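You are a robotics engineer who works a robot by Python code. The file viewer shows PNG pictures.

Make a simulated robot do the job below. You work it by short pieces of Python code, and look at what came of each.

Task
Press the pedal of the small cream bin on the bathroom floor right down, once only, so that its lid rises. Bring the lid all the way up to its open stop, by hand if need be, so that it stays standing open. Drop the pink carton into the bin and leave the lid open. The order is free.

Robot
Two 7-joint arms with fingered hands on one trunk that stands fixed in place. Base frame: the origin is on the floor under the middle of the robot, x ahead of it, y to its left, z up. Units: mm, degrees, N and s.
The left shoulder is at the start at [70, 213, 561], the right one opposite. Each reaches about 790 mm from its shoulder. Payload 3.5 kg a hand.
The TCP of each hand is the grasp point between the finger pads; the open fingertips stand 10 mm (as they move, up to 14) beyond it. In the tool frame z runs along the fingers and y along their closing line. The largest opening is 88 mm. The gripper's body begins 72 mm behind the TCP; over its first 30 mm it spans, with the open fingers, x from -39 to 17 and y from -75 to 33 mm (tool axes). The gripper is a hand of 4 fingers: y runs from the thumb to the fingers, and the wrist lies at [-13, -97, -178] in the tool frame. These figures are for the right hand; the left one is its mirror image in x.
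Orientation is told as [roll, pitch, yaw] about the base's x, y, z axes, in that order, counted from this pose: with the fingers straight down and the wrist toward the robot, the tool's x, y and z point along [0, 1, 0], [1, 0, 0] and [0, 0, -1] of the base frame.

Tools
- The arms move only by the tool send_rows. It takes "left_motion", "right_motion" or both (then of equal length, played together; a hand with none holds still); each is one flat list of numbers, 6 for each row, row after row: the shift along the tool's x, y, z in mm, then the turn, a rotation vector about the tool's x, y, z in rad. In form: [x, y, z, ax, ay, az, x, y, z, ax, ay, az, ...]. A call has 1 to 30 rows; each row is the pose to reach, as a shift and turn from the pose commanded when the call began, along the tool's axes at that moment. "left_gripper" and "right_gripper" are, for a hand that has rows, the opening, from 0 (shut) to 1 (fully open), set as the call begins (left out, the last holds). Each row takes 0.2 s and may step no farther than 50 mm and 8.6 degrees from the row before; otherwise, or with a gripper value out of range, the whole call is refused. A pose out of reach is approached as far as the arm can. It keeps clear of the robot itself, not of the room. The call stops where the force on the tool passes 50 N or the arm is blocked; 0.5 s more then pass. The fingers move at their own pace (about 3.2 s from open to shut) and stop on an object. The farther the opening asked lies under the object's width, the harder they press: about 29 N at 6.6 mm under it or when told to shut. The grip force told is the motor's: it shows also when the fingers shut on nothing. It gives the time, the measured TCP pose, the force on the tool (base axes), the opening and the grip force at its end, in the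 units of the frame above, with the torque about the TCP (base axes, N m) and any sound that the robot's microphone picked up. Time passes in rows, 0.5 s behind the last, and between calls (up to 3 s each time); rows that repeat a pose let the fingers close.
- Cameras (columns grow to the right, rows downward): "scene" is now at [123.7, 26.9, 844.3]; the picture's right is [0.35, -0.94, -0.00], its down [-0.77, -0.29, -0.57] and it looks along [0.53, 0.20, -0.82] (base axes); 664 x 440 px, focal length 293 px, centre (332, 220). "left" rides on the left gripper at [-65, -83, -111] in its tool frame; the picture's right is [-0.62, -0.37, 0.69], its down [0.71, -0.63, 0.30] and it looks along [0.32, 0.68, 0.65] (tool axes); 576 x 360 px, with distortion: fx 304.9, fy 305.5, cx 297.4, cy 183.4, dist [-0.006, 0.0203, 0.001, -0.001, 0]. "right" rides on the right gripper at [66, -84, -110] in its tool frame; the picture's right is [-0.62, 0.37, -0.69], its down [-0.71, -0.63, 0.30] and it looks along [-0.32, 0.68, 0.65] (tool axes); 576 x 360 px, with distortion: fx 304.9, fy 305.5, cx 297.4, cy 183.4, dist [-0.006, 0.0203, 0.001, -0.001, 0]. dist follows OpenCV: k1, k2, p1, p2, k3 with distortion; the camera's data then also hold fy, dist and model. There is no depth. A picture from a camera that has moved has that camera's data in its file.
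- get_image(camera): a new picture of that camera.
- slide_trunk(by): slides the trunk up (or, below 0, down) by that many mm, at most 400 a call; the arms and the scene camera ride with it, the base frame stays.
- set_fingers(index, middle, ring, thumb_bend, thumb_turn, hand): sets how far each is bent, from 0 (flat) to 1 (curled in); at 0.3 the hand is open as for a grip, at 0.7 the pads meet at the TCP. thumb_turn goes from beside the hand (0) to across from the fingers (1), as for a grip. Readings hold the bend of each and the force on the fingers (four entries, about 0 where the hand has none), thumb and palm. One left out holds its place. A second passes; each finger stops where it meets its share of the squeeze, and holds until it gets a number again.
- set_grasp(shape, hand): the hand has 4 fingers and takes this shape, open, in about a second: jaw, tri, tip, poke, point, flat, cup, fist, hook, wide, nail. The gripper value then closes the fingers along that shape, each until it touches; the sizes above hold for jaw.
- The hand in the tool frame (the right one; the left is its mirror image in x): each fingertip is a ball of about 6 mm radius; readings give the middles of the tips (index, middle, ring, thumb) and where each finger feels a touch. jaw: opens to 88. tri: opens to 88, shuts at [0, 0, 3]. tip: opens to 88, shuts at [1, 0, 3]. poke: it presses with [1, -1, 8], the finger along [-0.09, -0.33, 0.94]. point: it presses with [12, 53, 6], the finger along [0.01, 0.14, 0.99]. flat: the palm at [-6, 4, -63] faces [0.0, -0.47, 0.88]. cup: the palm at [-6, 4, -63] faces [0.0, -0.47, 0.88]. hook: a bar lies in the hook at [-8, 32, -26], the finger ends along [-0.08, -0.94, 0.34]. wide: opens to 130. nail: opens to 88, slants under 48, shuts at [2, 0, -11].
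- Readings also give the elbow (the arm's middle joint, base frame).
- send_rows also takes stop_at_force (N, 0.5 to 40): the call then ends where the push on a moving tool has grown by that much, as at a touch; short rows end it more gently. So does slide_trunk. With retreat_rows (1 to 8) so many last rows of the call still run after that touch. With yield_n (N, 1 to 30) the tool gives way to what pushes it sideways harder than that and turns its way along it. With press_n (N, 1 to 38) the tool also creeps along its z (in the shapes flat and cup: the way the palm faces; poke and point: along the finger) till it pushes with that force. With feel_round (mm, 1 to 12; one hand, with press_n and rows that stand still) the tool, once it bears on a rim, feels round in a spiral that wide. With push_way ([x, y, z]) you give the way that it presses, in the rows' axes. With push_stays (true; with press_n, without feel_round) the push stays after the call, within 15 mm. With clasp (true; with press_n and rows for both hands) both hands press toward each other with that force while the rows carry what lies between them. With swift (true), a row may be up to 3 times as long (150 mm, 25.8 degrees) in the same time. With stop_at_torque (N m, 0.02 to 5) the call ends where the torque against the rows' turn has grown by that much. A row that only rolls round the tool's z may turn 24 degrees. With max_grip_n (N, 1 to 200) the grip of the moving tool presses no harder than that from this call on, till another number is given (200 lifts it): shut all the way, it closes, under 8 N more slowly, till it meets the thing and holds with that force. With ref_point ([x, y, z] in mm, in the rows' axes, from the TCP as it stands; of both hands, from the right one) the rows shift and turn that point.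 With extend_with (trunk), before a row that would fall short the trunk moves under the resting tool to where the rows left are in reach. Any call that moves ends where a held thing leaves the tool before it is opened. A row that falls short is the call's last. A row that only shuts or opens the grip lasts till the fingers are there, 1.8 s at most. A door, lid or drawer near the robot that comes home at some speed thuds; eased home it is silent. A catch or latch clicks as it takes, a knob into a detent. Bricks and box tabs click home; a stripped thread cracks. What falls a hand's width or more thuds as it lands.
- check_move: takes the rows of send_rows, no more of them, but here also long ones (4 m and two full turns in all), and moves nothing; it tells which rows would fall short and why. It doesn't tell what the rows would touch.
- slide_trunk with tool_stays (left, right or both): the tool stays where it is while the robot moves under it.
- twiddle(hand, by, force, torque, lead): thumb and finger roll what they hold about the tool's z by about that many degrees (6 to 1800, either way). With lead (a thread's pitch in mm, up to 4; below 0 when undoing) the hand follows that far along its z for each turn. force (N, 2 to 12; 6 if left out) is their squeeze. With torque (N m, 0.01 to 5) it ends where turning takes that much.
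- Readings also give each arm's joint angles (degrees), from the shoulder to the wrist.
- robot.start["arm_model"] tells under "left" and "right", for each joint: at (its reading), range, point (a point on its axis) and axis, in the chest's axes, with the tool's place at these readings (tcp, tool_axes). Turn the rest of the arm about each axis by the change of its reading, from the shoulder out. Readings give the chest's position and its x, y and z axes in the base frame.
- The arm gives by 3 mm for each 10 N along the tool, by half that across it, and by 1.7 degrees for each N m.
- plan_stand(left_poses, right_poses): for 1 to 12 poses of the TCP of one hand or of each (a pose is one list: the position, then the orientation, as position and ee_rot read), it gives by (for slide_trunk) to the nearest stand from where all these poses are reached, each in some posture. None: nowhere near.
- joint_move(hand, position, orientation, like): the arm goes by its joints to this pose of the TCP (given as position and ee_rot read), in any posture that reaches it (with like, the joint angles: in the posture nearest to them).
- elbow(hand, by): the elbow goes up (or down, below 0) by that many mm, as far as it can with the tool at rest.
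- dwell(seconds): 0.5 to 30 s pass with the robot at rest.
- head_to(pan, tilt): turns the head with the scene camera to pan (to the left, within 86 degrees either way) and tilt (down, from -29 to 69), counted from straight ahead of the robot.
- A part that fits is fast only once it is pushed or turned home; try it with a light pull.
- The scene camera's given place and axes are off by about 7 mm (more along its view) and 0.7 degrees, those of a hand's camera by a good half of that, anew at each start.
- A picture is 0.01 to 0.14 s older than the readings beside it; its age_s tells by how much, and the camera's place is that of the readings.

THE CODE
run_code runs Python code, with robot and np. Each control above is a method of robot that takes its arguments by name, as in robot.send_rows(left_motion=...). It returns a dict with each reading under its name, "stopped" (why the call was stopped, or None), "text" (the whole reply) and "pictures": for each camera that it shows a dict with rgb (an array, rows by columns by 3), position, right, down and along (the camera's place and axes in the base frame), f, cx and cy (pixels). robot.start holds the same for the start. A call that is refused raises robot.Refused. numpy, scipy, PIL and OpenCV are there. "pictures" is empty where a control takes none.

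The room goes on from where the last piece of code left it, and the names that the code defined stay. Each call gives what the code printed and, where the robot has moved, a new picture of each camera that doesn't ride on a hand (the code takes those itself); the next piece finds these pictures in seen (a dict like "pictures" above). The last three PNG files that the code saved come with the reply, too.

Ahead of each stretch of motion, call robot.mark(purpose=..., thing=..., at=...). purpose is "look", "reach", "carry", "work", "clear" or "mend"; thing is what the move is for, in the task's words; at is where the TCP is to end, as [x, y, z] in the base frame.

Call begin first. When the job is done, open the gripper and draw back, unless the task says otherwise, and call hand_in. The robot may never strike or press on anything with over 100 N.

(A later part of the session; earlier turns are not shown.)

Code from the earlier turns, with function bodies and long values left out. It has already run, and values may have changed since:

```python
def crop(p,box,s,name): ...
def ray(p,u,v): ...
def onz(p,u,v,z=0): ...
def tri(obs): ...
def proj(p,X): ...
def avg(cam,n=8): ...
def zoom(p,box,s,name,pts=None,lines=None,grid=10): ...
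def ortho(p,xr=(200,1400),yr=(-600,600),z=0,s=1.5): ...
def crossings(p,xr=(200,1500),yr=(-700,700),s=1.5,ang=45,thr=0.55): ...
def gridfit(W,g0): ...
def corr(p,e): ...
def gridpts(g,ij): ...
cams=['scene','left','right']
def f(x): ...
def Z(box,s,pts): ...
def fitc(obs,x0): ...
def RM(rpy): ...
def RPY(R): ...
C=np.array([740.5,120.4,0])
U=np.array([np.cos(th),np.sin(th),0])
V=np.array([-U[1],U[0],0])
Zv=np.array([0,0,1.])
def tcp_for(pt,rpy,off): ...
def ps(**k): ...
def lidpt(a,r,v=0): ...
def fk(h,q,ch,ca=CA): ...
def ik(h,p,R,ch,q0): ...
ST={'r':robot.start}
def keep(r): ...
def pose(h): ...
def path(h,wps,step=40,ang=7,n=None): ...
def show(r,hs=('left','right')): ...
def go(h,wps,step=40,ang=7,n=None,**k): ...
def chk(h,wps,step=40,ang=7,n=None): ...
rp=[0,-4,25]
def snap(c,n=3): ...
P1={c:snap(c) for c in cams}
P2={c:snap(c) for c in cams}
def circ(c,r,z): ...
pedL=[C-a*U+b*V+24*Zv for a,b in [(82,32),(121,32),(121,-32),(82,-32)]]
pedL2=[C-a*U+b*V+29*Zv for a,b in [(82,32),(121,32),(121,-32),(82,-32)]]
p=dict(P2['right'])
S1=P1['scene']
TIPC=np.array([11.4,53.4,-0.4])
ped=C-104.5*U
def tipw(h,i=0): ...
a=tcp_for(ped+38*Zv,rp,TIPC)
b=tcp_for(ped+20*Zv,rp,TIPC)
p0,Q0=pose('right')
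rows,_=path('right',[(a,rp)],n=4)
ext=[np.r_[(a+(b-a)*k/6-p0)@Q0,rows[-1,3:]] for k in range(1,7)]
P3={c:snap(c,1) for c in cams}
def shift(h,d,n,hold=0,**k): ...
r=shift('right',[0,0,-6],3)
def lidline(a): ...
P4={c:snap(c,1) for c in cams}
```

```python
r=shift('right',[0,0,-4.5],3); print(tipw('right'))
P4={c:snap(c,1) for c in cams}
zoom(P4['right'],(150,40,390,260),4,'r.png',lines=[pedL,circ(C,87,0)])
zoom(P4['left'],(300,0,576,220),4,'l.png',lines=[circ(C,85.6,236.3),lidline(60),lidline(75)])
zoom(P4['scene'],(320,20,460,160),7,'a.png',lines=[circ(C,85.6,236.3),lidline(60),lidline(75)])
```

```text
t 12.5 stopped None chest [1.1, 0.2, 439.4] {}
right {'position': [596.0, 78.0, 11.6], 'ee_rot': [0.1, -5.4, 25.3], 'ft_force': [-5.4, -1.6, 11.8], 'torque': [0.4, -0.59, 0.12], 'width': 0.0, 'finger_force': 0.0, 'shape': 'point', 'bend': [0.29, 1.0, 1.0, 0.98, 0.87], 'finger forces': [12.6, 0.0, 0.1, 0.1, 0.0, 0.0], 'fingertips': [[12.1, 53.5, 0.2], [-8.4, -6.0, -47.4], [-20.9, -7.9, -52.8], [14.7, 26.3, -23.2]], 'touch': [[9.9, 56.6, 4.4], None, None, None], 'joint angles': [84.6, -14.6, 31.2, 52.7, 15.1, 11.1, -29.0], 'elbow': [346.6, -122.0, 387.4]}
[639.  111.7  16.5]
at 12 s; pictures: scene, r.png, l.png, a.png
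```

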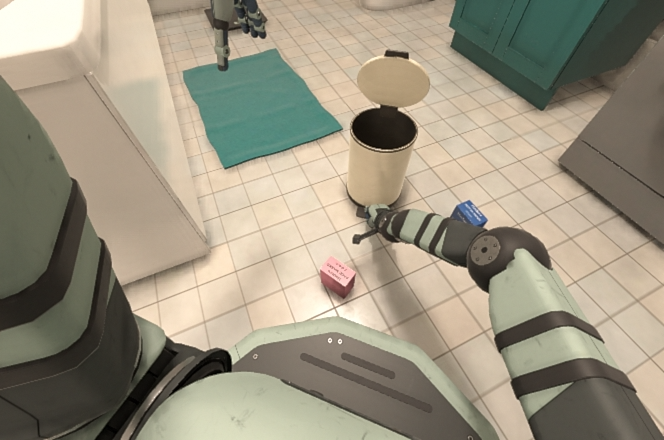

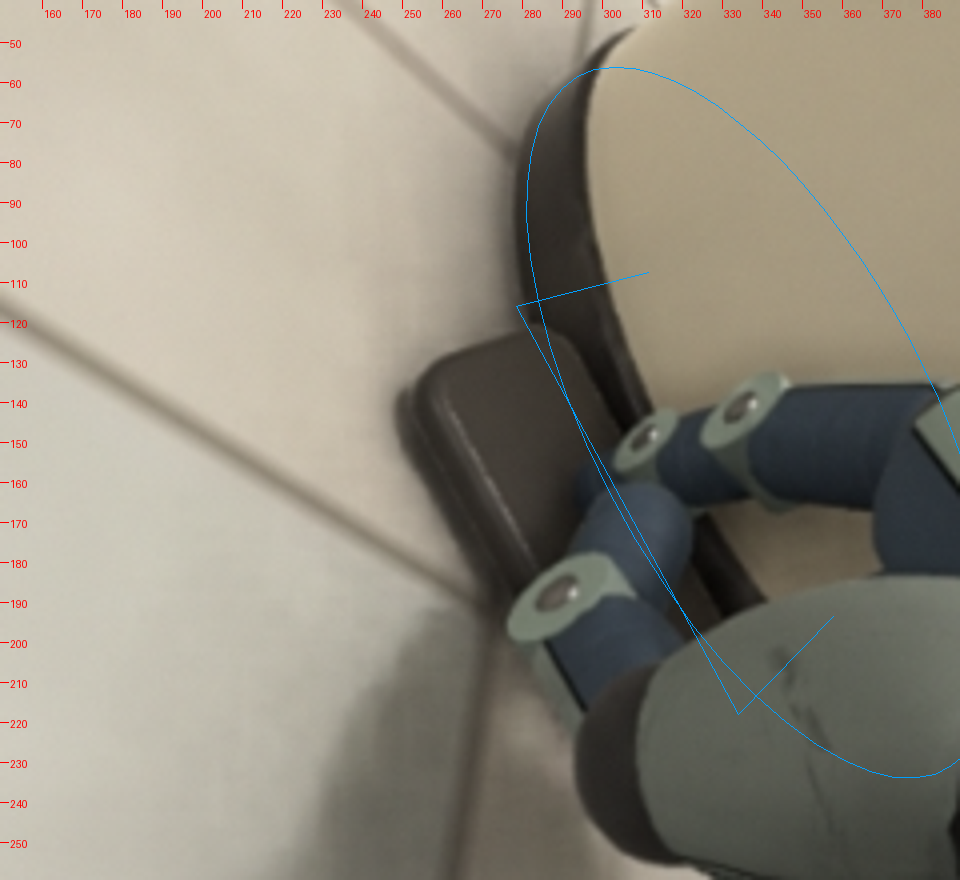

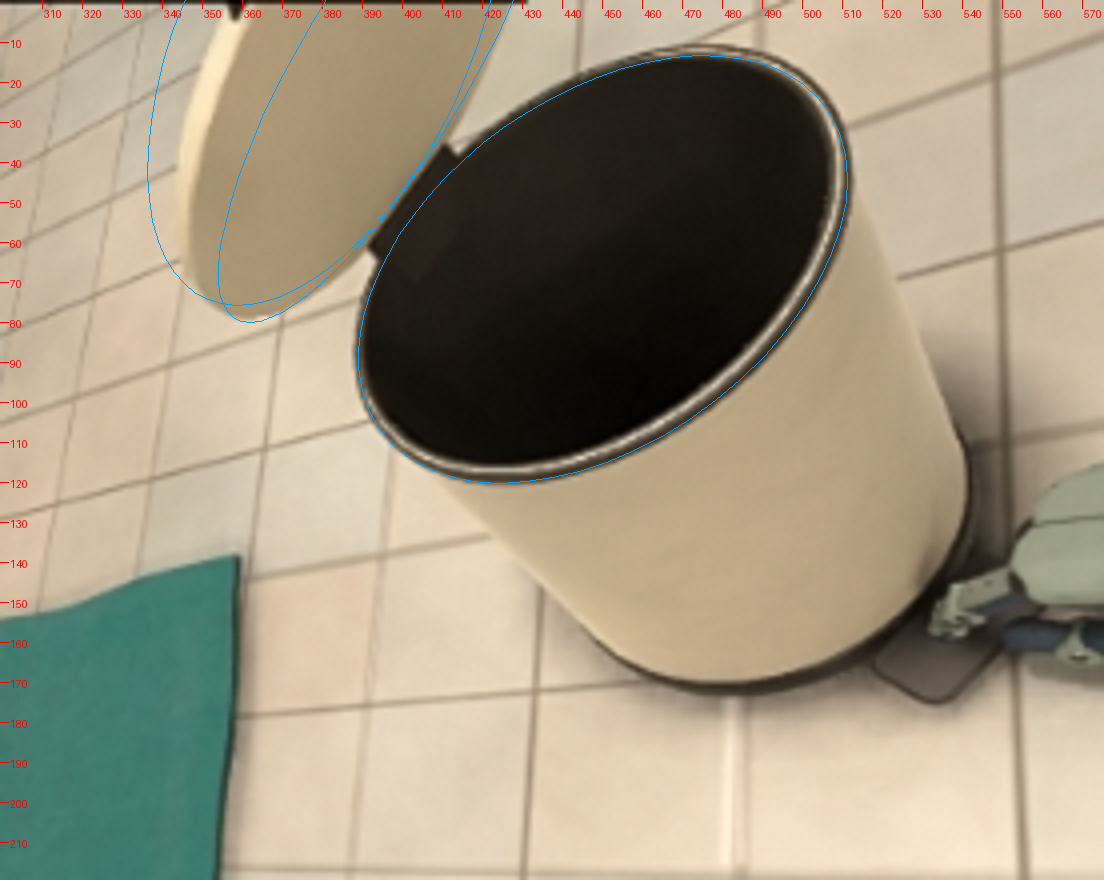

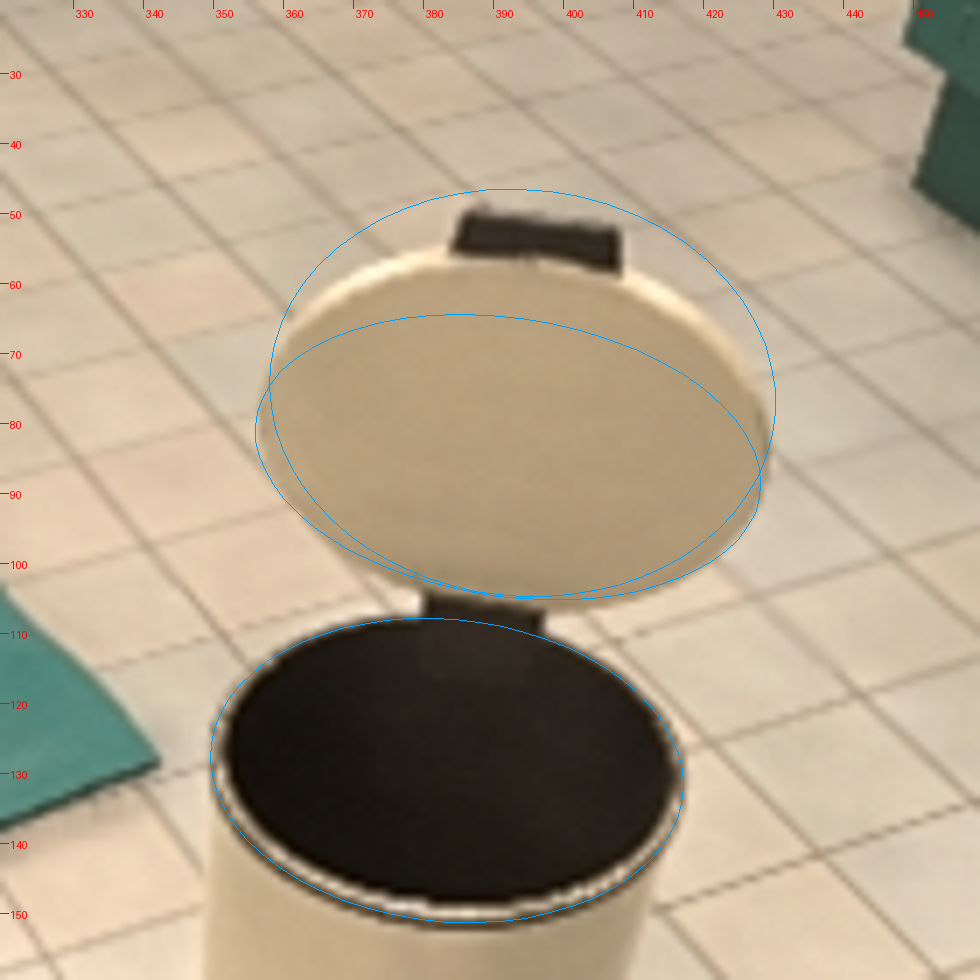

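```python
LT=np.array([9.1,49.7,3.0]); lp=[0,-45,0]
def ltip(u,z,v=12): return C+u*U+v*V+z*Zv
w1=tcp_for(ltip(-70,385,45),[0,-38,0],LT); w2=tcp_for(ltip(22,358),lp,LT); w3=tcp_for(ltip(82,364),lp,LT)
print(pose('left')[0],w1,w2,w3)
rows,W=path('left',[(w1,[0,-38,0]),(w2,lp)])
p0,Q0=pose('left')
ext=[np.r_[(w2+(w3-w2)*k-p0)@Q0,rows[-1,3:]] for k in (.15,.3,.45,.6,.74,.86,.95,1)]
rowsL=np.vstack([rows,ext]); print(len(rowsL)); print(W)
print(robot.check_move(left_motion=rowsL.ravel().tolist())['text'])
for u in (100,110,120):
    print(u,robot.check_move(left_motion=np.vstack([rowsL,np.r_[(tcp_for(ltip(u,360),lp,LT)-p0)@Q0,rows[-1,3:]]]).ravel().tolist())['text'])
```

```text
[479.9 295.8 522.2] [625.5 149.4 356.8] [724.  125.4 325. ] [783.7 131.1 331. ]
22
[[481.3 291.9 517.9]
 [486.1 280.4 505.3]
 [495.3 262.  485.3]
 [510.7 238.1 458.9]
 [528.7 216.4 434.8]
 [549.  196.8 412.8]
 [571.  179.6 393.1]
 [594.5 164.7 375.6]
 [619.1 152.2 360.3]
 [646.  141.9 347.2]
 [678.2 133.3 336.1]
 [703.3 128.4 329.5]
 [718.8 126.  326. ]
 [724.  125.4 325. ]]
left hand would fall short: row 3, 4, 5, 6, 7, 8, 9 (row 3: the arm would meet the robot's body; short by 4.0 mm and 1.0 degrees; another posture of the arm reaches the last pose; with extend_with the robot looks for a place from which the rows are in reach)
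left fingertips at the last pose, as now bent (base frame): [[820.0, 126.0, 366.0], [821.0, 140.0, 366.0], [819.0, 154.0, 368.0], [749.0, 131.0, 296.0]]
100 left hand would fall short: row 3, 4, 5, 6, 7, 8, 9 (row 3: the arm would meet the robot's body; short by 4.0 mm and 1.0 degrees; another posture of the arm reaches the last pose; with extend_with the robot looks for a place from which the rows are in reach)
left fingertips at the last pose, as now bent (base frame): [[838.0, 128.0, 362.0], [839.0, 142.0, 362.0], [837.0, 156.0, 364.0], [767.0, 133.0, 292.0]]
110 left hand would fall short: row 3, 4, 5, 6, 7, 8, 9 (row 3: the arm would meet the robot's body; short by 4.0 mm and 1.0 degrees; another posture of the arm reaches the last pose; with extend_with the robot looks for a place from which the rows are in reach)
left fingertips at the last pose, as now bent (base frame): [[848.0, 129.0, 362.0], [849.0, 143.0, 362.0], [847.0, 157.0, 364.0], [777.0, 134.0, 292.0]]
120 left hand would fall short: row 3, 4, 5, 6, 7, 8, 9 (row 3: the arm would meet the robot's body; short by 4.0 mm and 1.0 degrees; another posture of the arm reaches the last pose; with extend_with the robot looks for a place from which the rows are in reach)
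left fingertips at the last pose, as now bent (base frame): [[858.0, 130.0, 362.0], [859.0, 144.0, 362.0], [857.0, 158.0, 364.0], [787.0, 135.0, 292.0]]
at 12 s; pictures: scene
```

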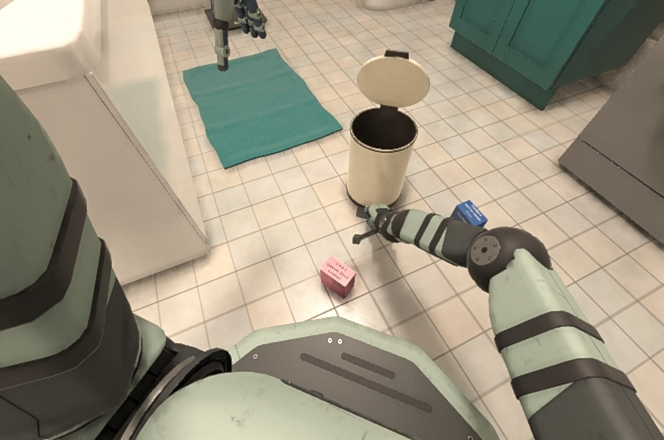

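```python
def mk(wps):
    rows,W=path('left',wps+[(w2,lp)])
    ext=[np.r_[(w2+(w3-w2)*k-p0)@Q0,rows[-1,3:]] for k in (.15,.3,.45,.6,.74,.86,.95,1)]
    return np.vstack([rows,ext])
cands=[[([590,250,410],[0,-22,0]),([670,160,340],[0,-40,0])],[([580,275,410],[0,-20,0]),([670,180,340],[0,-38,0])],[([620,220,380],[0,-28,0])]]
for c in cands:
    rr=mk(c); print(len(rr),robot.check_move(left_motion=rr.ravel().tolist())['text'])
```

```text
22 every row is in reach
left fingertips at the last pose, as now bent (base frame): [[820.0, 126.0, 366.0], [821.0, 140.0, 366.0], [819.0, 154.0, 368.0], [749.0, 131.0, 296.0]]
22 every row is in reach
left fingertips at the last pose, as now bent (base frame): [[820.0, 126.0, 366.0], [821.0, 140.0, 366.0], [819.0, 154.0, 368.0], [749.0, 131.0, 296.0]]
22 every row is in reach
left fingertips at the last pose, as now bent (base frame): [[820.0, 126.0, 366.0], [821.0, 140.0, 366.0], [819.0, 154.0, 368.0], [749.0, 131.0, 296.0]]
at 12 s; pictures: scene
```

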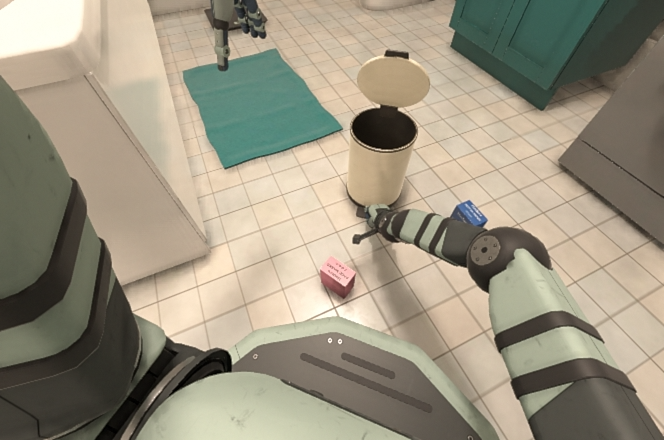

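```python
robot.mark(purpose='reach',thing='lid of the bin',at=w2.round().tolist())
r=go('left',cands[0]+[(w2,lp)]); show(r,('right',)); print([tipw('left',i) for i in range(4)])
P5={c:snap(c,1) for c in cams}
zoom(P5['right'],(150,40,390,260),4,'r.png',lines=[pedL,circ(C,87,0)])
zoom(P5['left'],(0,0,576,360),2,'l.png',lines=[circ(C,85.6,236.3),lidline(67)],grid=50)
zoom(P5['scene'],(320,20,460,160),7,'a.png',lines=[circ(C,85.6,236.3),lidline(67)])
```

```text
t 15.7 stopped None chest [0.8, 0.5, 439.3] {}
left {'position': [724.8, 125.5, 325.6], 'ee_rot': [-0.3, -45.1, 0.3], 'ft_force': [-0.1, 0.9, 0.6], 'torque': [0.0, -0.01, 0.01], 'width': 87.6, 'finger_force': 0.0, 'shape': 'jaw', 'bend': [0.3, 0.3, 0.3, 0.3, 0.97], 'finger forces': [0.0, 0.1, 0.0, 0.0, 0.0, 0.0], 'fingertips': [[-5.7, 48.7, 2.1], [9.1, 49.7, 3.0], [23.2, 49.7, -0.1], [0.7, -49.9, 1.2]], 'joint angles': [126.5, -10.0, 6.2, 86.1, 15.6, 40.9, 13.1], 'elbow': [319.6, 156.7, 589.1]}
t 15.7 stopped None chest [0.8, 0.5, 439.3] {}
right {'position': [596.0, 78.0, 11.5], 'ee_rot': [0.1, -5.4, 25.2], 'ft_force': [-2.4, -1.0, 11.0], 'torque': [0.32, -0.51, 0.07], 'width': 0.0, 'finger_force': 0.0, 'shape': 'point', 'bend': [0.29, 1.0, 1.0, 0.98, 0.87], 'finger forces': [10.9, 0.1, 0.0, 0.1, 0.1, 0.0], 'fingertips': [[12.1, 53.5, 0.2], [-8.4, -6.0, -47.4], [-20.9, -7.9, -52.8], [14.7, 26.3, -23.2]], 'touch': [[10.3, 57.1, 3.6], None, None, None], 'joint angles': [84.5, -14.6, 31.2, 52.7, 15.1, 11.3, -29.0], 'elbow': [346.6, -122.0, 387.4]}
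[array([760.7, 120. , 358.6]), array([762. , 134.8, 358.7]), array([759.8, 148.9, 360.8]), array([690.4, 126. , 289.4])]
at 16 s; pictures: scene, r.png, l.png, a.png
```

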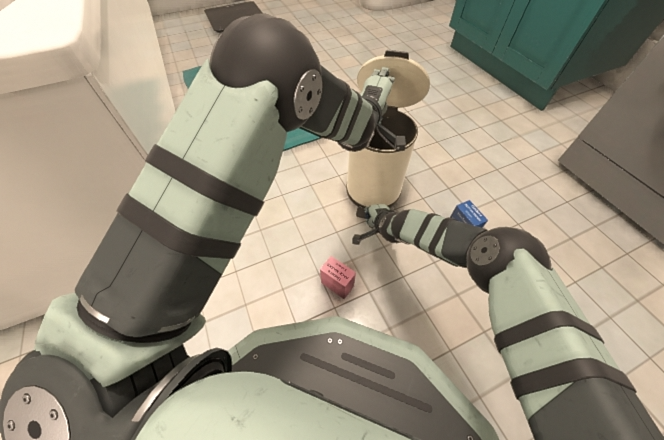

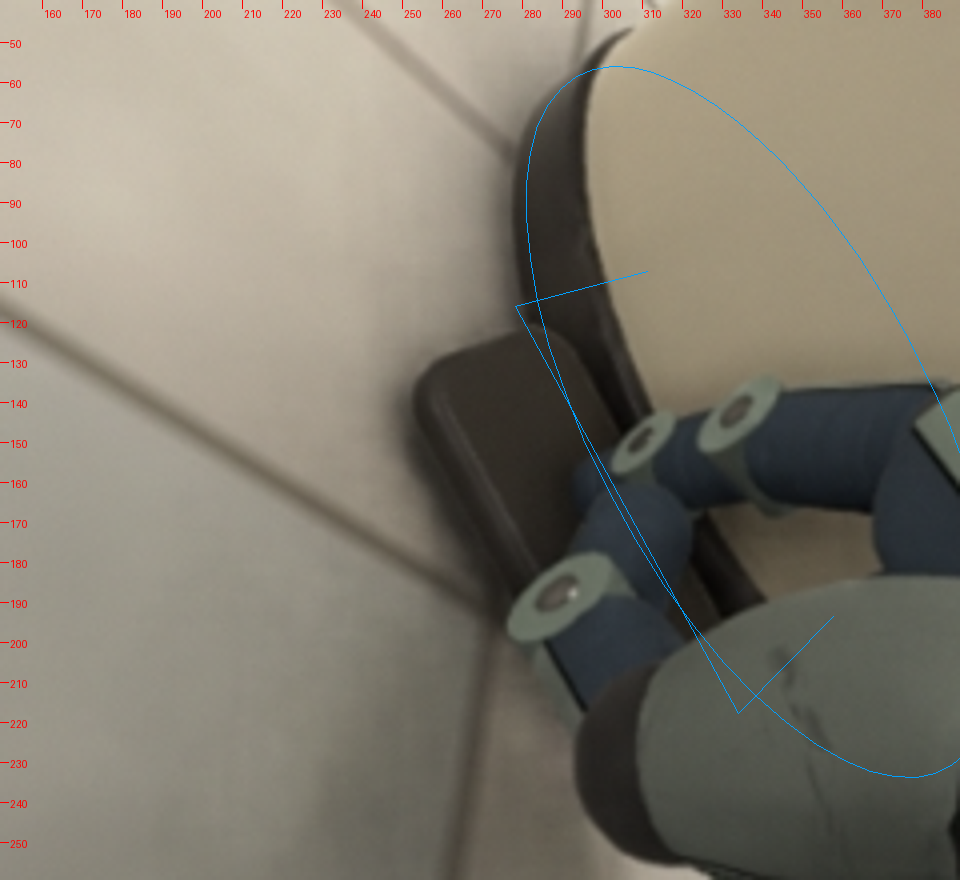

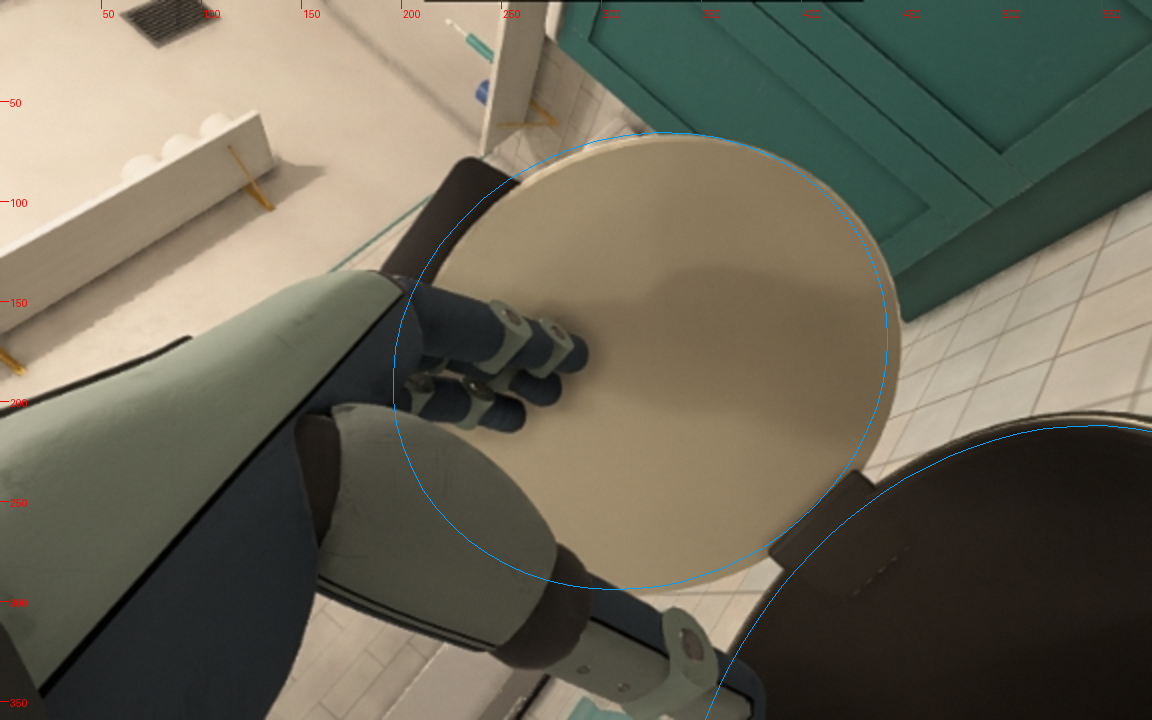

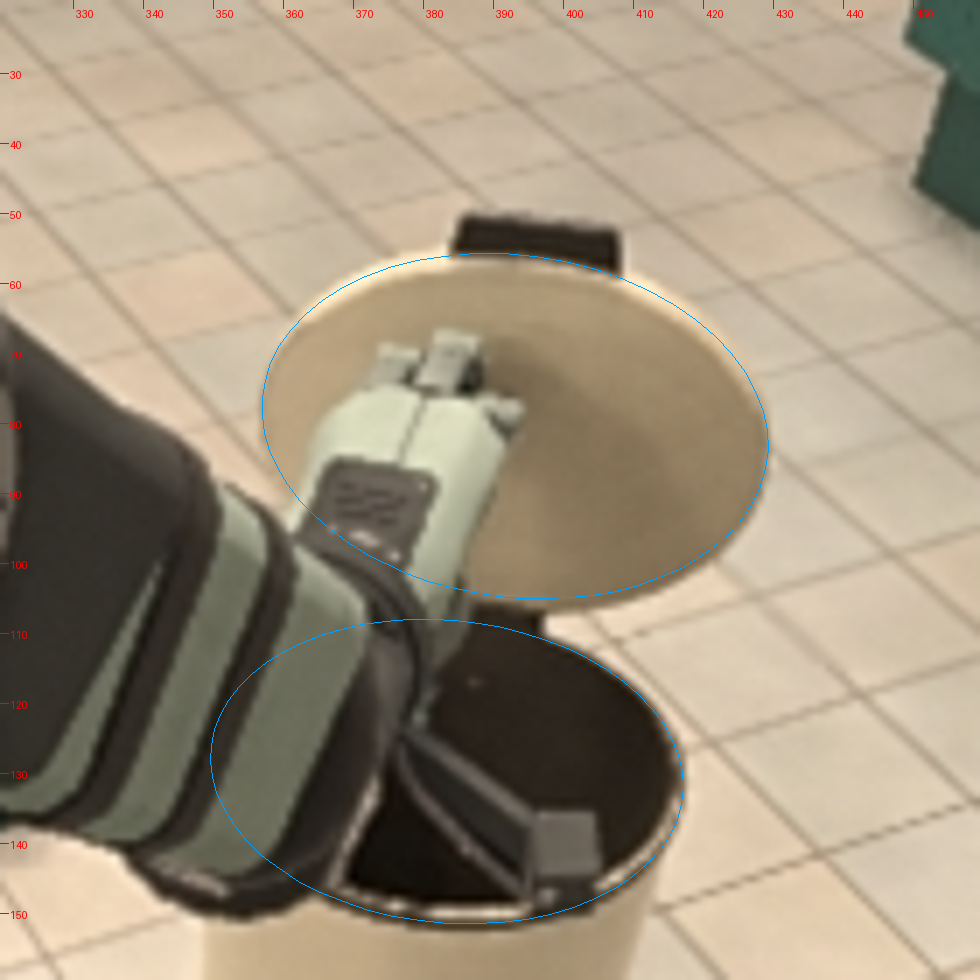

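```python
w3=tcp_for(ltip(87,362),lp,LT)
robot.mark(purpose='work',thing='lid of the bin',at=w3.round().tolist())
r=go('left',[(w3,lp)],n=9); show(r,('right',)); print([tipw('left',i) for i in range(4)]); print(r['text'][-300:])
P6={c:snap(c,1) for c in cams}
zoom(P6['right'],(150,40,390,260),4,'r.png',lines=[pedL,circ(C,87,0)])
zoom(P6['left'],(0,0,576,360),2,'l.png',lines=[circ(C,85.6,236.3),lidline(90),lidline(100)],grid=50)
zoom(P6['scene'],(320,10,460,160),7,'a.png',lines=[circ(C,85.6,236.3),lidline(90),lidline(100)])
```

```text
t 17.9 stopped None chest [0.9, 0.5, 439.3] {}
left {'position': [788.0, 132.3, 328.6], 'ee_rot': [0.4, -44.7, -0.5], 'ft_force': [-0.7, 0.0, 0.3], 'torque': [-0.01, 0.01, -0.05], 'width': 87.6, 'finger_force': 0.0, 'shape': 'jaw', 'bend': [0.3, 0.3, 0.3, 0.3, 0.97], 'finger forces': [0.0, 0.0, 0.0, 0.0, 0.1, 0.0], 'fingertips': [[-5.7, 48.7, 2.1], [9.1, 49.7, 3.0], [23.2, 49.7, -0.1], [0.7, -49.9, 1.2]], 'joint angles': [116.5, -9.0, 1.9, 63.8, 9.4, 28.7, 7.8], 'elbow': [340.6, 168.5, 542.7]}
t 17.9 stopped None chest [0.9, 0.5, 439.3] {}
right {'position': [596.2, 78.3, 11.7], 'ee_rot': [0.1, -5.4, 25.2], 'ft_force': [-1.9, -1.0, 10.8], 'torque': [0.37, -0.56, 0.02], 'width': 0.0, 'finger_force': 0.0, 'shape': 'point', 'bend': [0.29, 1.0, 1.0, 0.98, 0.87], 'finger forces': [11.3, 0.1, 0.1, 0.1, 0.0, 0.0], 'fingertips': [[12.1, 53.5, 0.2], [-8.4, -6.0, -47.4], [-20.9, -7.9, -52.8], [14.7, 26.3, -23.2]], 'touch': [[10.2, 57.3, 3.9], None, None, None], 'joint angles': [84.5, -14.7, 31.2, 52.7, 15.1, 11.3, -29.0], 'elbow': [346.6, -122.0, 387.4]}
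[array([824.1, 126.3, 361.3]), array([825.5, 141.1, 361.5]), array([823.3, 155.2, 363.7]), array([753.4, 133.3, 292.7])]
.3, -29.0]
right_elbow: [346.6, -122.0, 387.4]
left joints allow a turn about the tool's z of: [60.0, -50.0]
trunk travel left (down, up): [-2.0, 838.0]
chest position: [0.9, 0.5, 439.3]
chest axes: [[1.0, -0.0001, -0.0025], [0.0001, 1.0, -0.0002], [0.0025, 0.0002, 1.0]]
head pan, tilt: [20.5, 55.4]
at 18 s; pictures: scene, r.png, l.png, a.png
```

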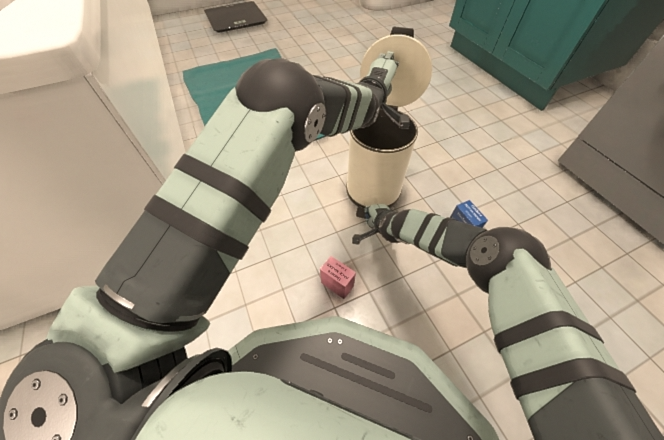

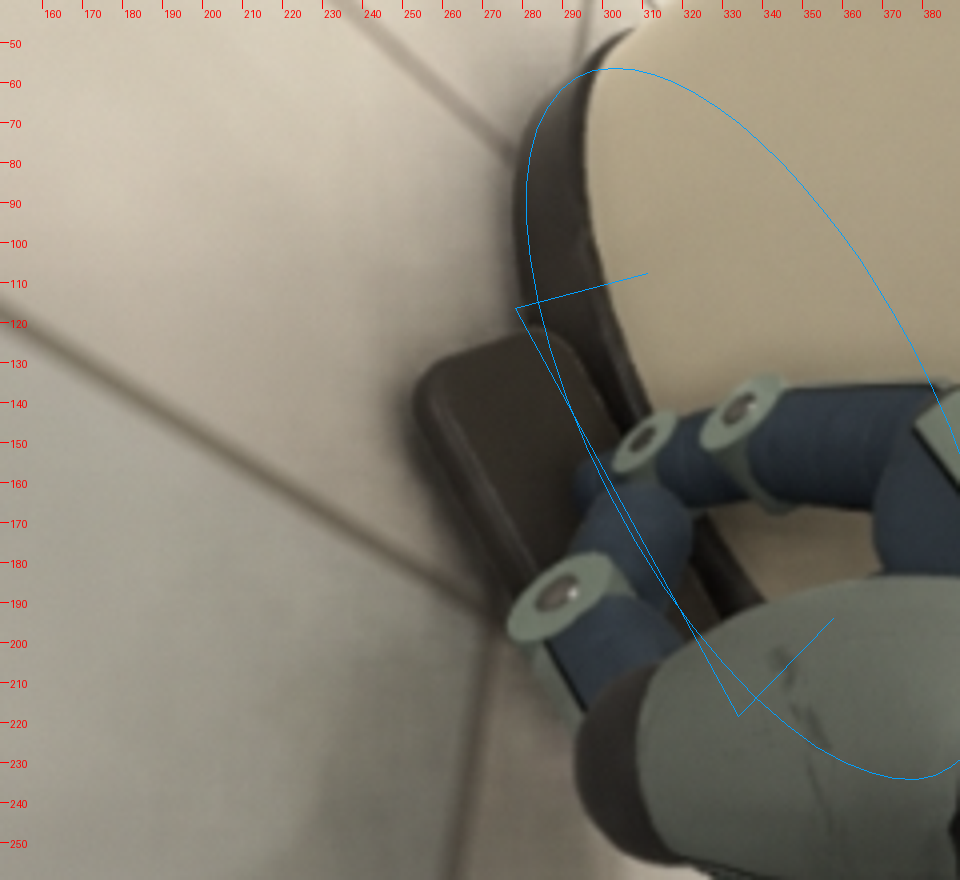

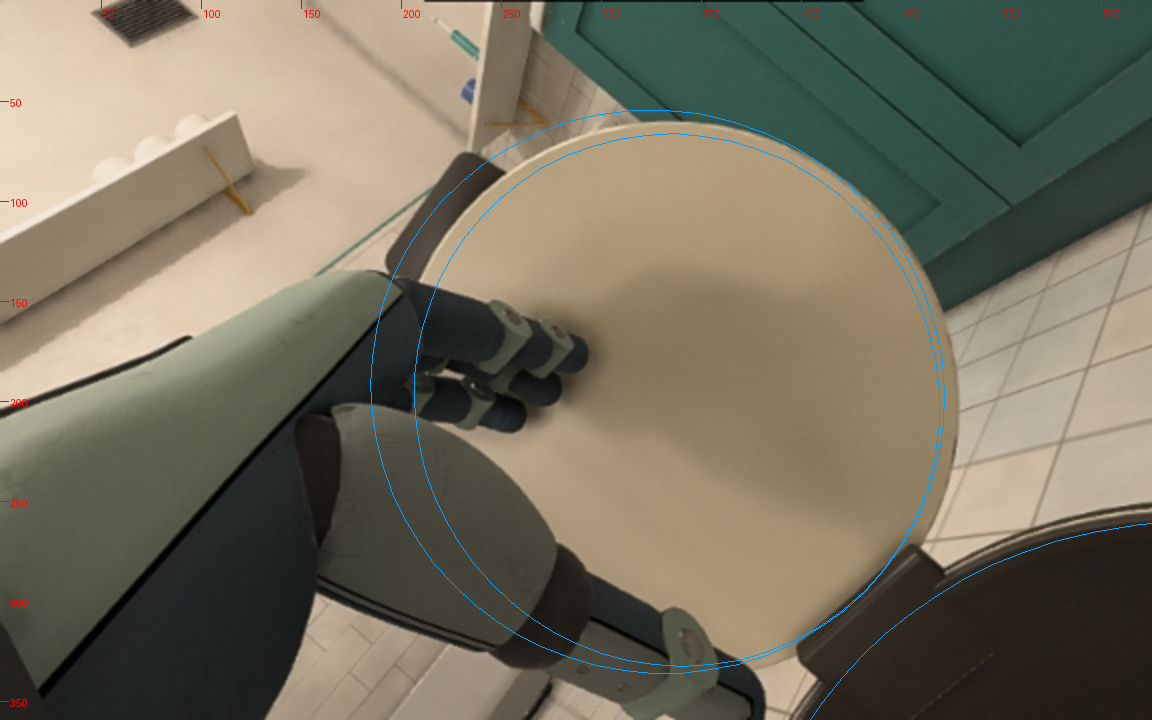

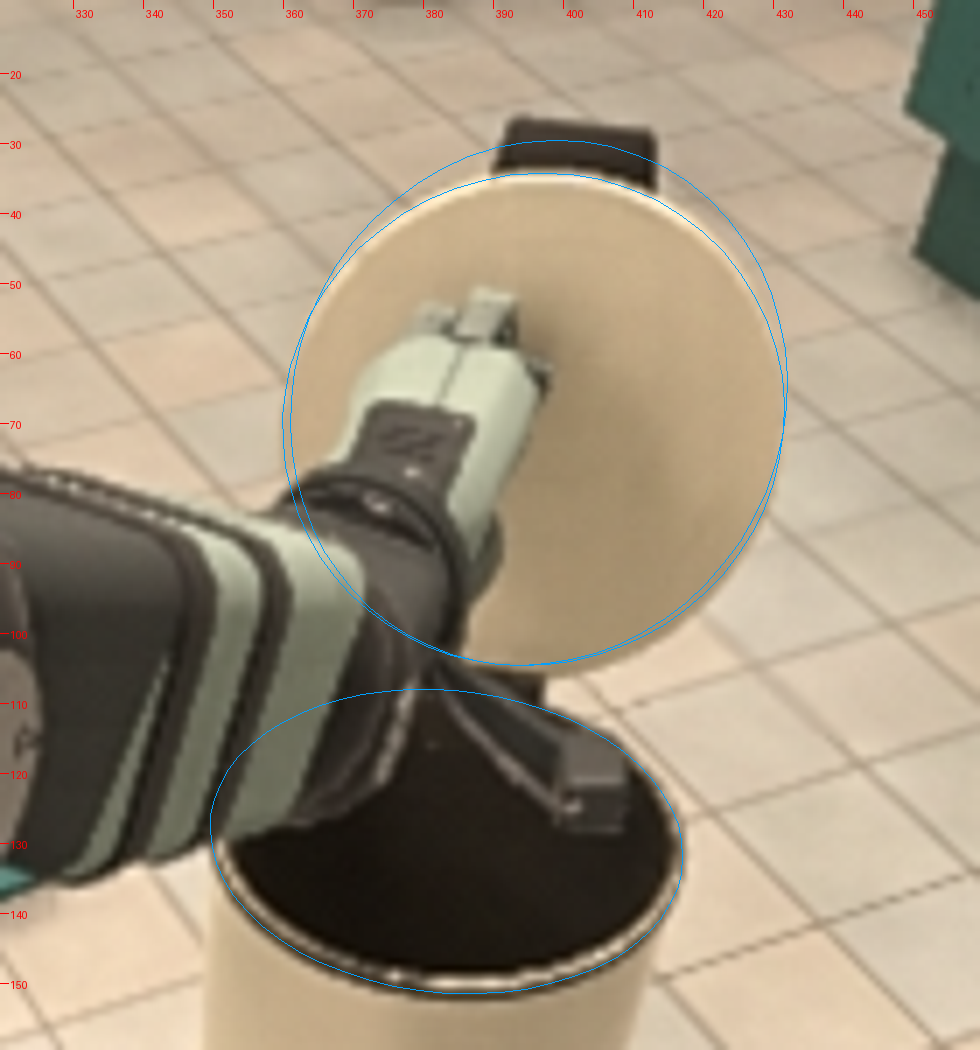

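```python
P7={c:snap(c,2) for c in cams}
zoom(P7['left'],(0,0,576,360),2,'l.png',lines=[circ(C,85.6,236.3),lidline(90),lidline(100)],grid=50)
zoom(P7['scene'],(320,10,460,160),7,'a.png',lines=[circ(C,85.6,236.3),lidline(90),lidline(100)])
print(robot.get_image(camera='left')['text'][:300])
```

```text
taken
at 18 s; pictures: l.png, a.png
```

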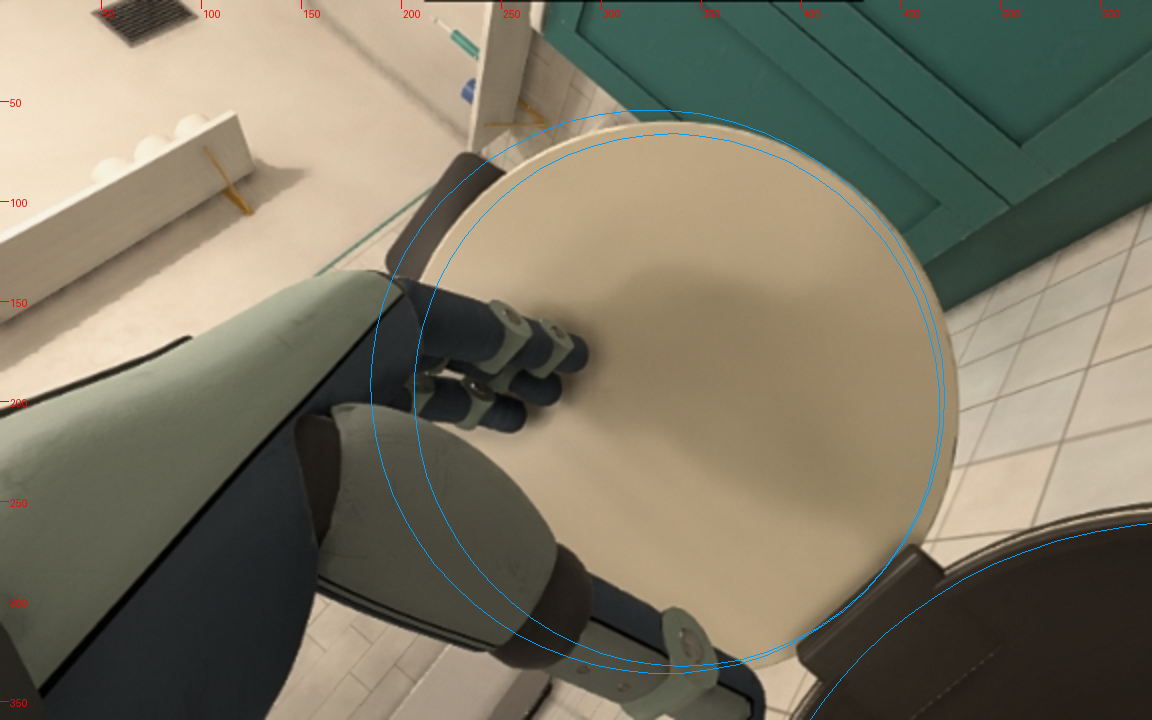

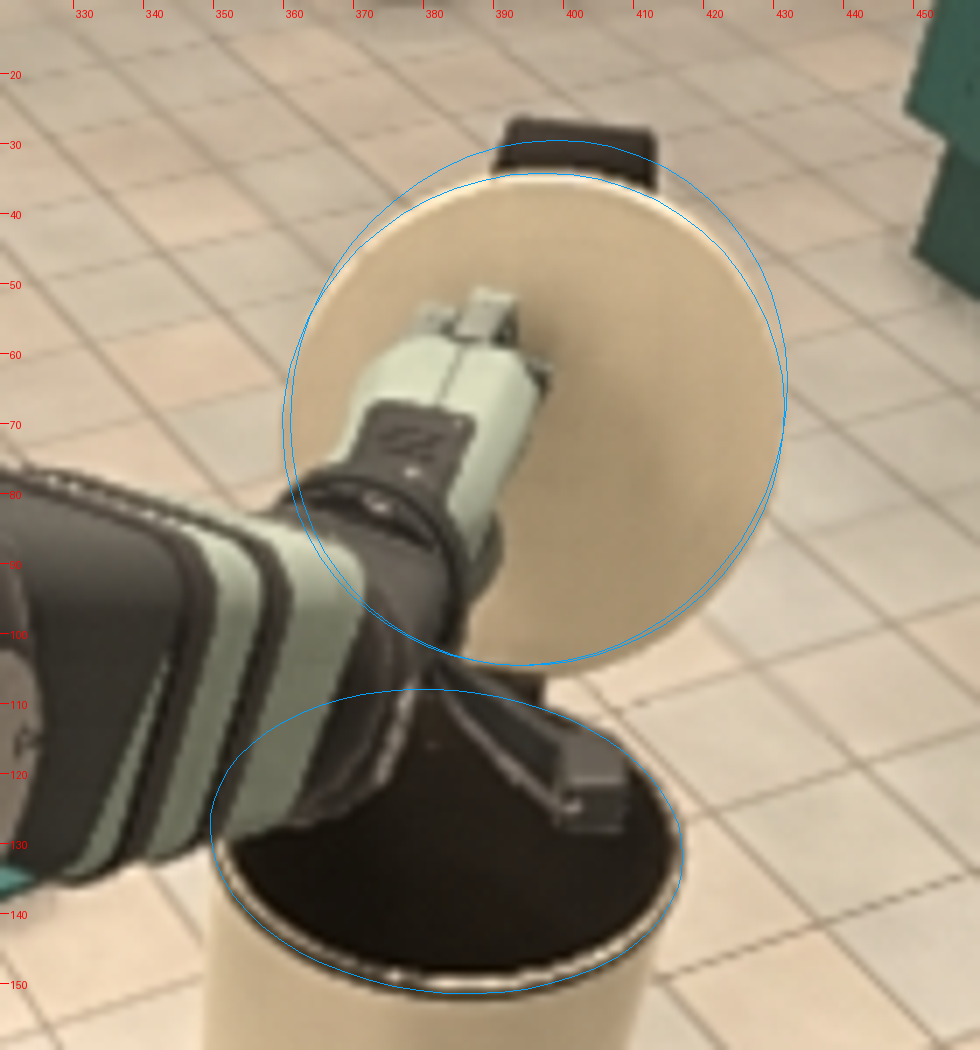

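```python
robot.mark(purpose='work',thing='lid of the bin',at=(pose('left')[0]+16*U-2*Zv).round().tolist())
r=shift('left',16*U-2*Zv,7,stop_at_force=2.0); show(r,('right',)); print([tipw('left',i) for i in range(4)])
P8={c:snap(c,2) for c in cams}
zoom(P8['left'],(0,0,576,360),2,'l.png',lines=[circ(C,85.6,236.3),lidline(100),lidline(110)],grid=50)
zoom(P8['scene'],(320,10,460,160),7,'a.png',lines=[circ(C,85.6,236.3),lidline(100),lidline(110)])
```

```text
t 18.9 stopped stopped in row 2 (left hand): the force on the tool changed by as much as was asked; the commanded pose now lies on the row's line, as far along as the tool got chest [1.1, 0.4, 439.4] {}
left {'position': [789.5, 131.7, 327.4], 'ee_rot': [0.4, -44.8, -0.5], 'ft_force': [-2.0, -0.8, -0.1], 'torque': [-0.01, -0.01, -0.02], 'width': 87.5, 'finger_force': 0.1, 'shape': 'jaw', 'bend': [0.3, 0.31, 0.3, 0.3, 0.97], 'finger forces': [0.0, 1.0, 0.0, 0.1, 0.1, 0.0], 'fingertips': [[-5.7, 48.7, 2.1], [9.0, 48.3, 3.4], [23.2, 49.7, -0.1], [0.7, -49.9, 1.2]], 'touch': [None, [12.5, 51.4, 10.4], None, None], 'joint angles': [116.3, -9.0, 1.9, 63.4, 9.5, 28.6, 7.8], 'elbow': [342.3, 165.1, 542.8]}
t 18.9 stopped stopped in row 2 (left hand): the force on the tool changed by as much as was asked; the commanded pose now lies on the row's line, as far along as the tool got chest [1.1, 0.4, 439.4] {}
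right {'position': [596.6, 80.4, 11.3], 'ee_rot': [0.2, -6.0, 25.4], 'ft_force': [0.1, 1.4, 2.2], 'torque': [0.08, -0.11, 0.02], 'width': 80.6, 'finger_force': 0.0, 'shape': 'point', 'bend': [0.3, 1.0, 1.0, 0.98, 0.87], 'finger forces': [2.4, 0.0, 0.0, 0.1, 0.0, 0.1], 'fingertips': [[11.5, 50.8, 1.3], [-8.4, -6.0, -47.4], [-20.9, -7.9, -52.8], [14.7, 26.3, -23.2]], 'touch': [[11.2, 51.9, 5.0], None, None, None], 'joint angles': [84.7, -14.5, 31.2, 53.0, 14.7, 11.8, -28.9], 'elbow': [350.4, -125.3, 389.5]}
[array([825.5, 125.7, 360.2]), array([826.2, 140.4, 359.1]), array([824.8, 154.6, 362.6]), array([754.9, 132.7, 291.4])]
at 19 s; pictures: scene, l.png, a.png
```

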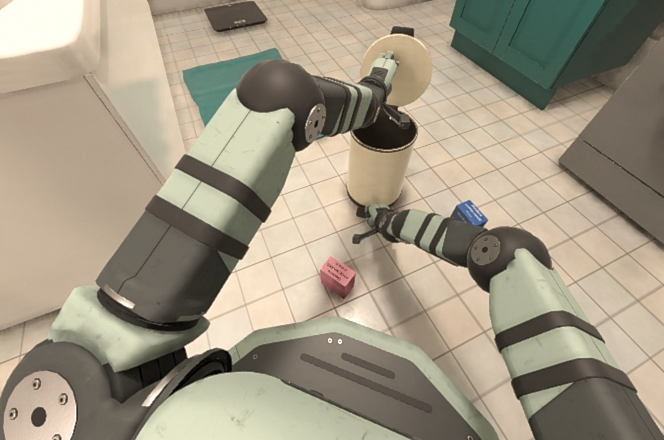

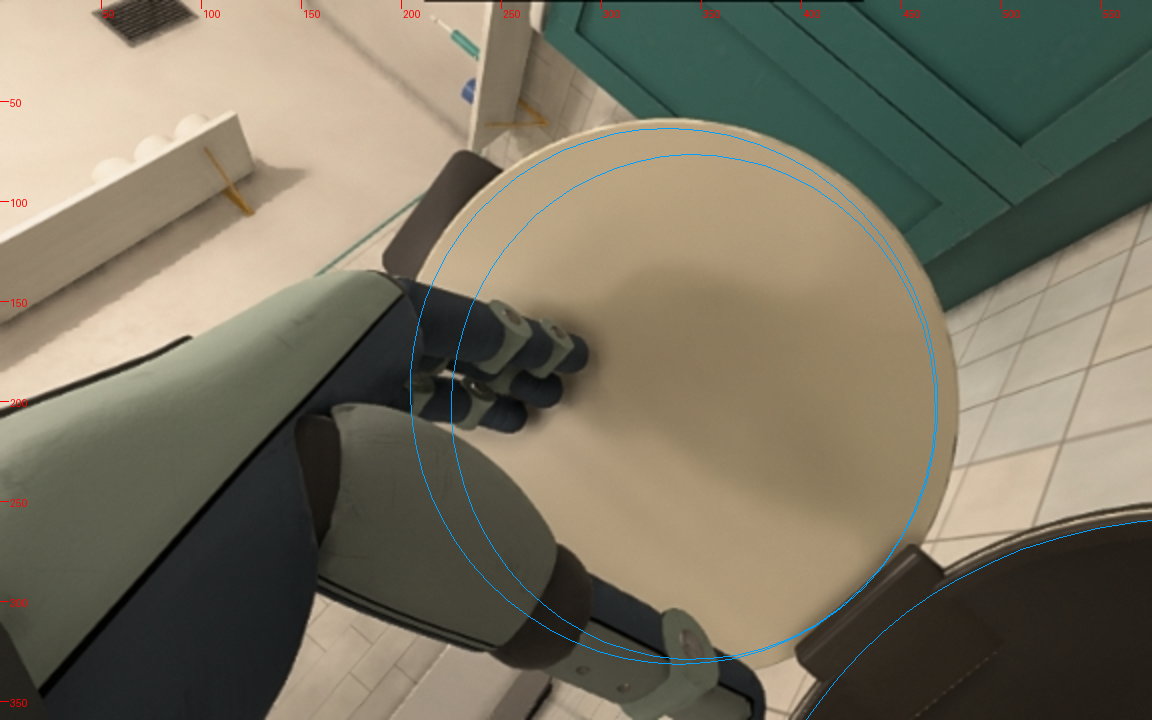

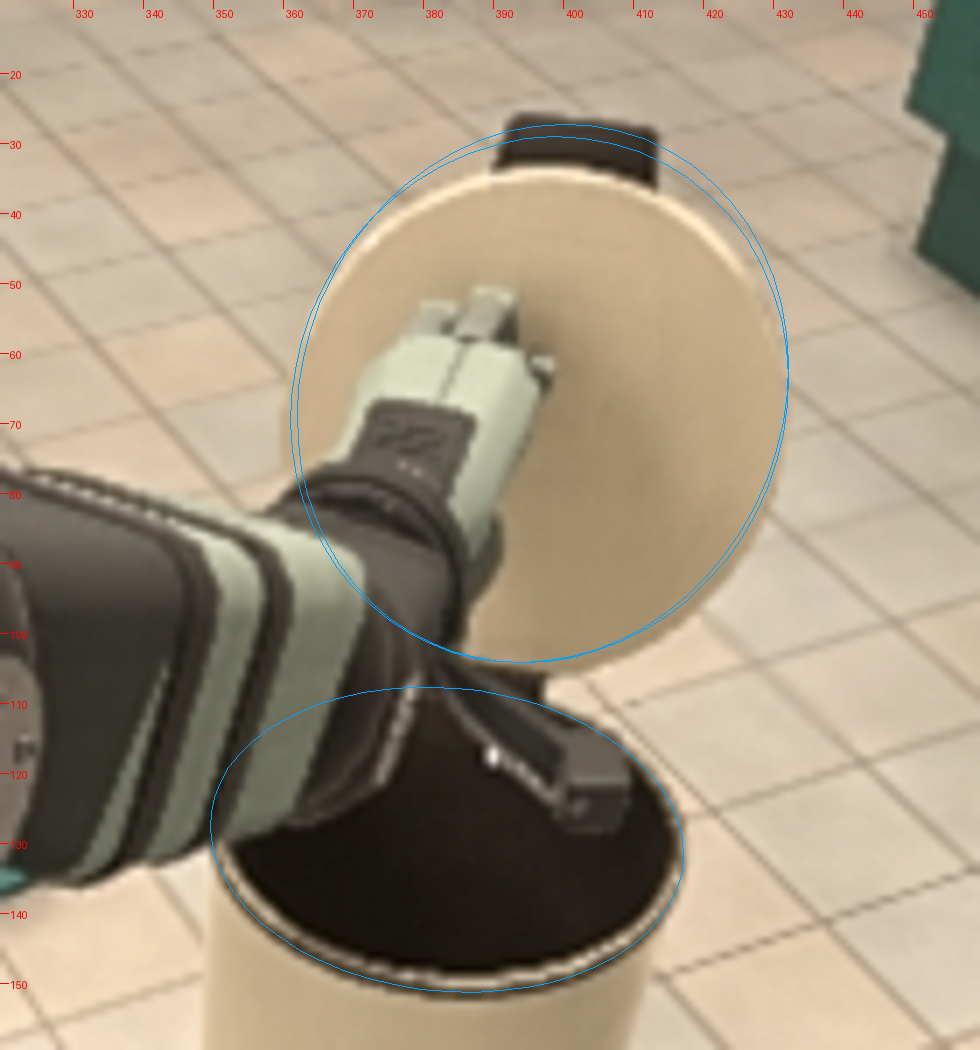

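```python
wb=np.array([660,165,335.])
robot.mark(purpose='clear',thing='lid of the bin',at=wb.tolist())
r=go('left',[([735,135,329],[0,-44,0]),(wb,[0,-36,-3])]); show(r,('right',))
P9={c:snap(c,2) for c in cams}
zoom(P9['right'],(150,40,390,260),4,'r.png',lines=[pedL,circ(C,87,0)])
zoom(P9['left'],(0,0,576,360),2,'l.png',lines=[circ(C,85.6,236.3),lidline(93)],grid=50)
zoom(P9['scene'],(320,10,460,160),7,'a.png',lines=[circ(C,85.6,236.3),lidline(93)])
```

```text
t 21.2 stopped None chest [0.9, 0.4, 439.5] {}
left {'position': [660.6, 163.6, 335.0], 'ee_rot': [-0.1, -36.3, -2.8], 'ft_force': [-0.2, 0.1, 0.0], 'torque': [-0.01, 0.02, 0.03], 'width': 87.9, 'finger_force': 0.1, 'shape': 'jaw', 'bend': [0.3, 0.3, 0.3, 0.3, 0.97], 'finger forces': [0.1, 0.1, 0.0, 0.0, 0.1, 0.0], 'fingertips': [[-5.7, 48.7, 2.1], [9.6, 50.1, 2.5], [23.2, 49.7, -0.1], [0.7, -49.9, 1.2]], 'joint angles': [139.8, -6.3, 0.0, 104.0, -0.2, 37.8, 4.9], 'elbow': [280.0, 180.4, 646.1]}
t 21.2 stopped None chest [0.9, 0.4, 439.5] {}
right {'position': [596.7, 78.1, 11.7], 'ee_rot': [0.2, -5.6, 25.4], 'ft_force': [-0.5, -1.4, 2.8], 'torque': [0.08, -0.1, -0.04], 'width': 0.0, 'finger_force': 0.0, 'shape': 'point', 'bend': [0.29, 1.0, 1.0, 0.98, 0.87], 'finger forces': [2.9, 0.1, 0.1, 0.0, 0.0, 0.0], 'fingertips': [[12.5, 52.1, 0.6], [-8.4, -6.0, -47.4], [-20.9, -7.9, -52.8], [14.7, 26.3, -23.2]], 'touch': [[10.3, 51.9, 4.6], None, None, None], 'joint angles': [84.8, -14.5, 31.2, 53.2, 14.9, 11.7, -28.8], 'elbow': [350.4, -125.3, 389.5]}
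at 21 s; pictures: scene, r.png, l.png, a.png
```

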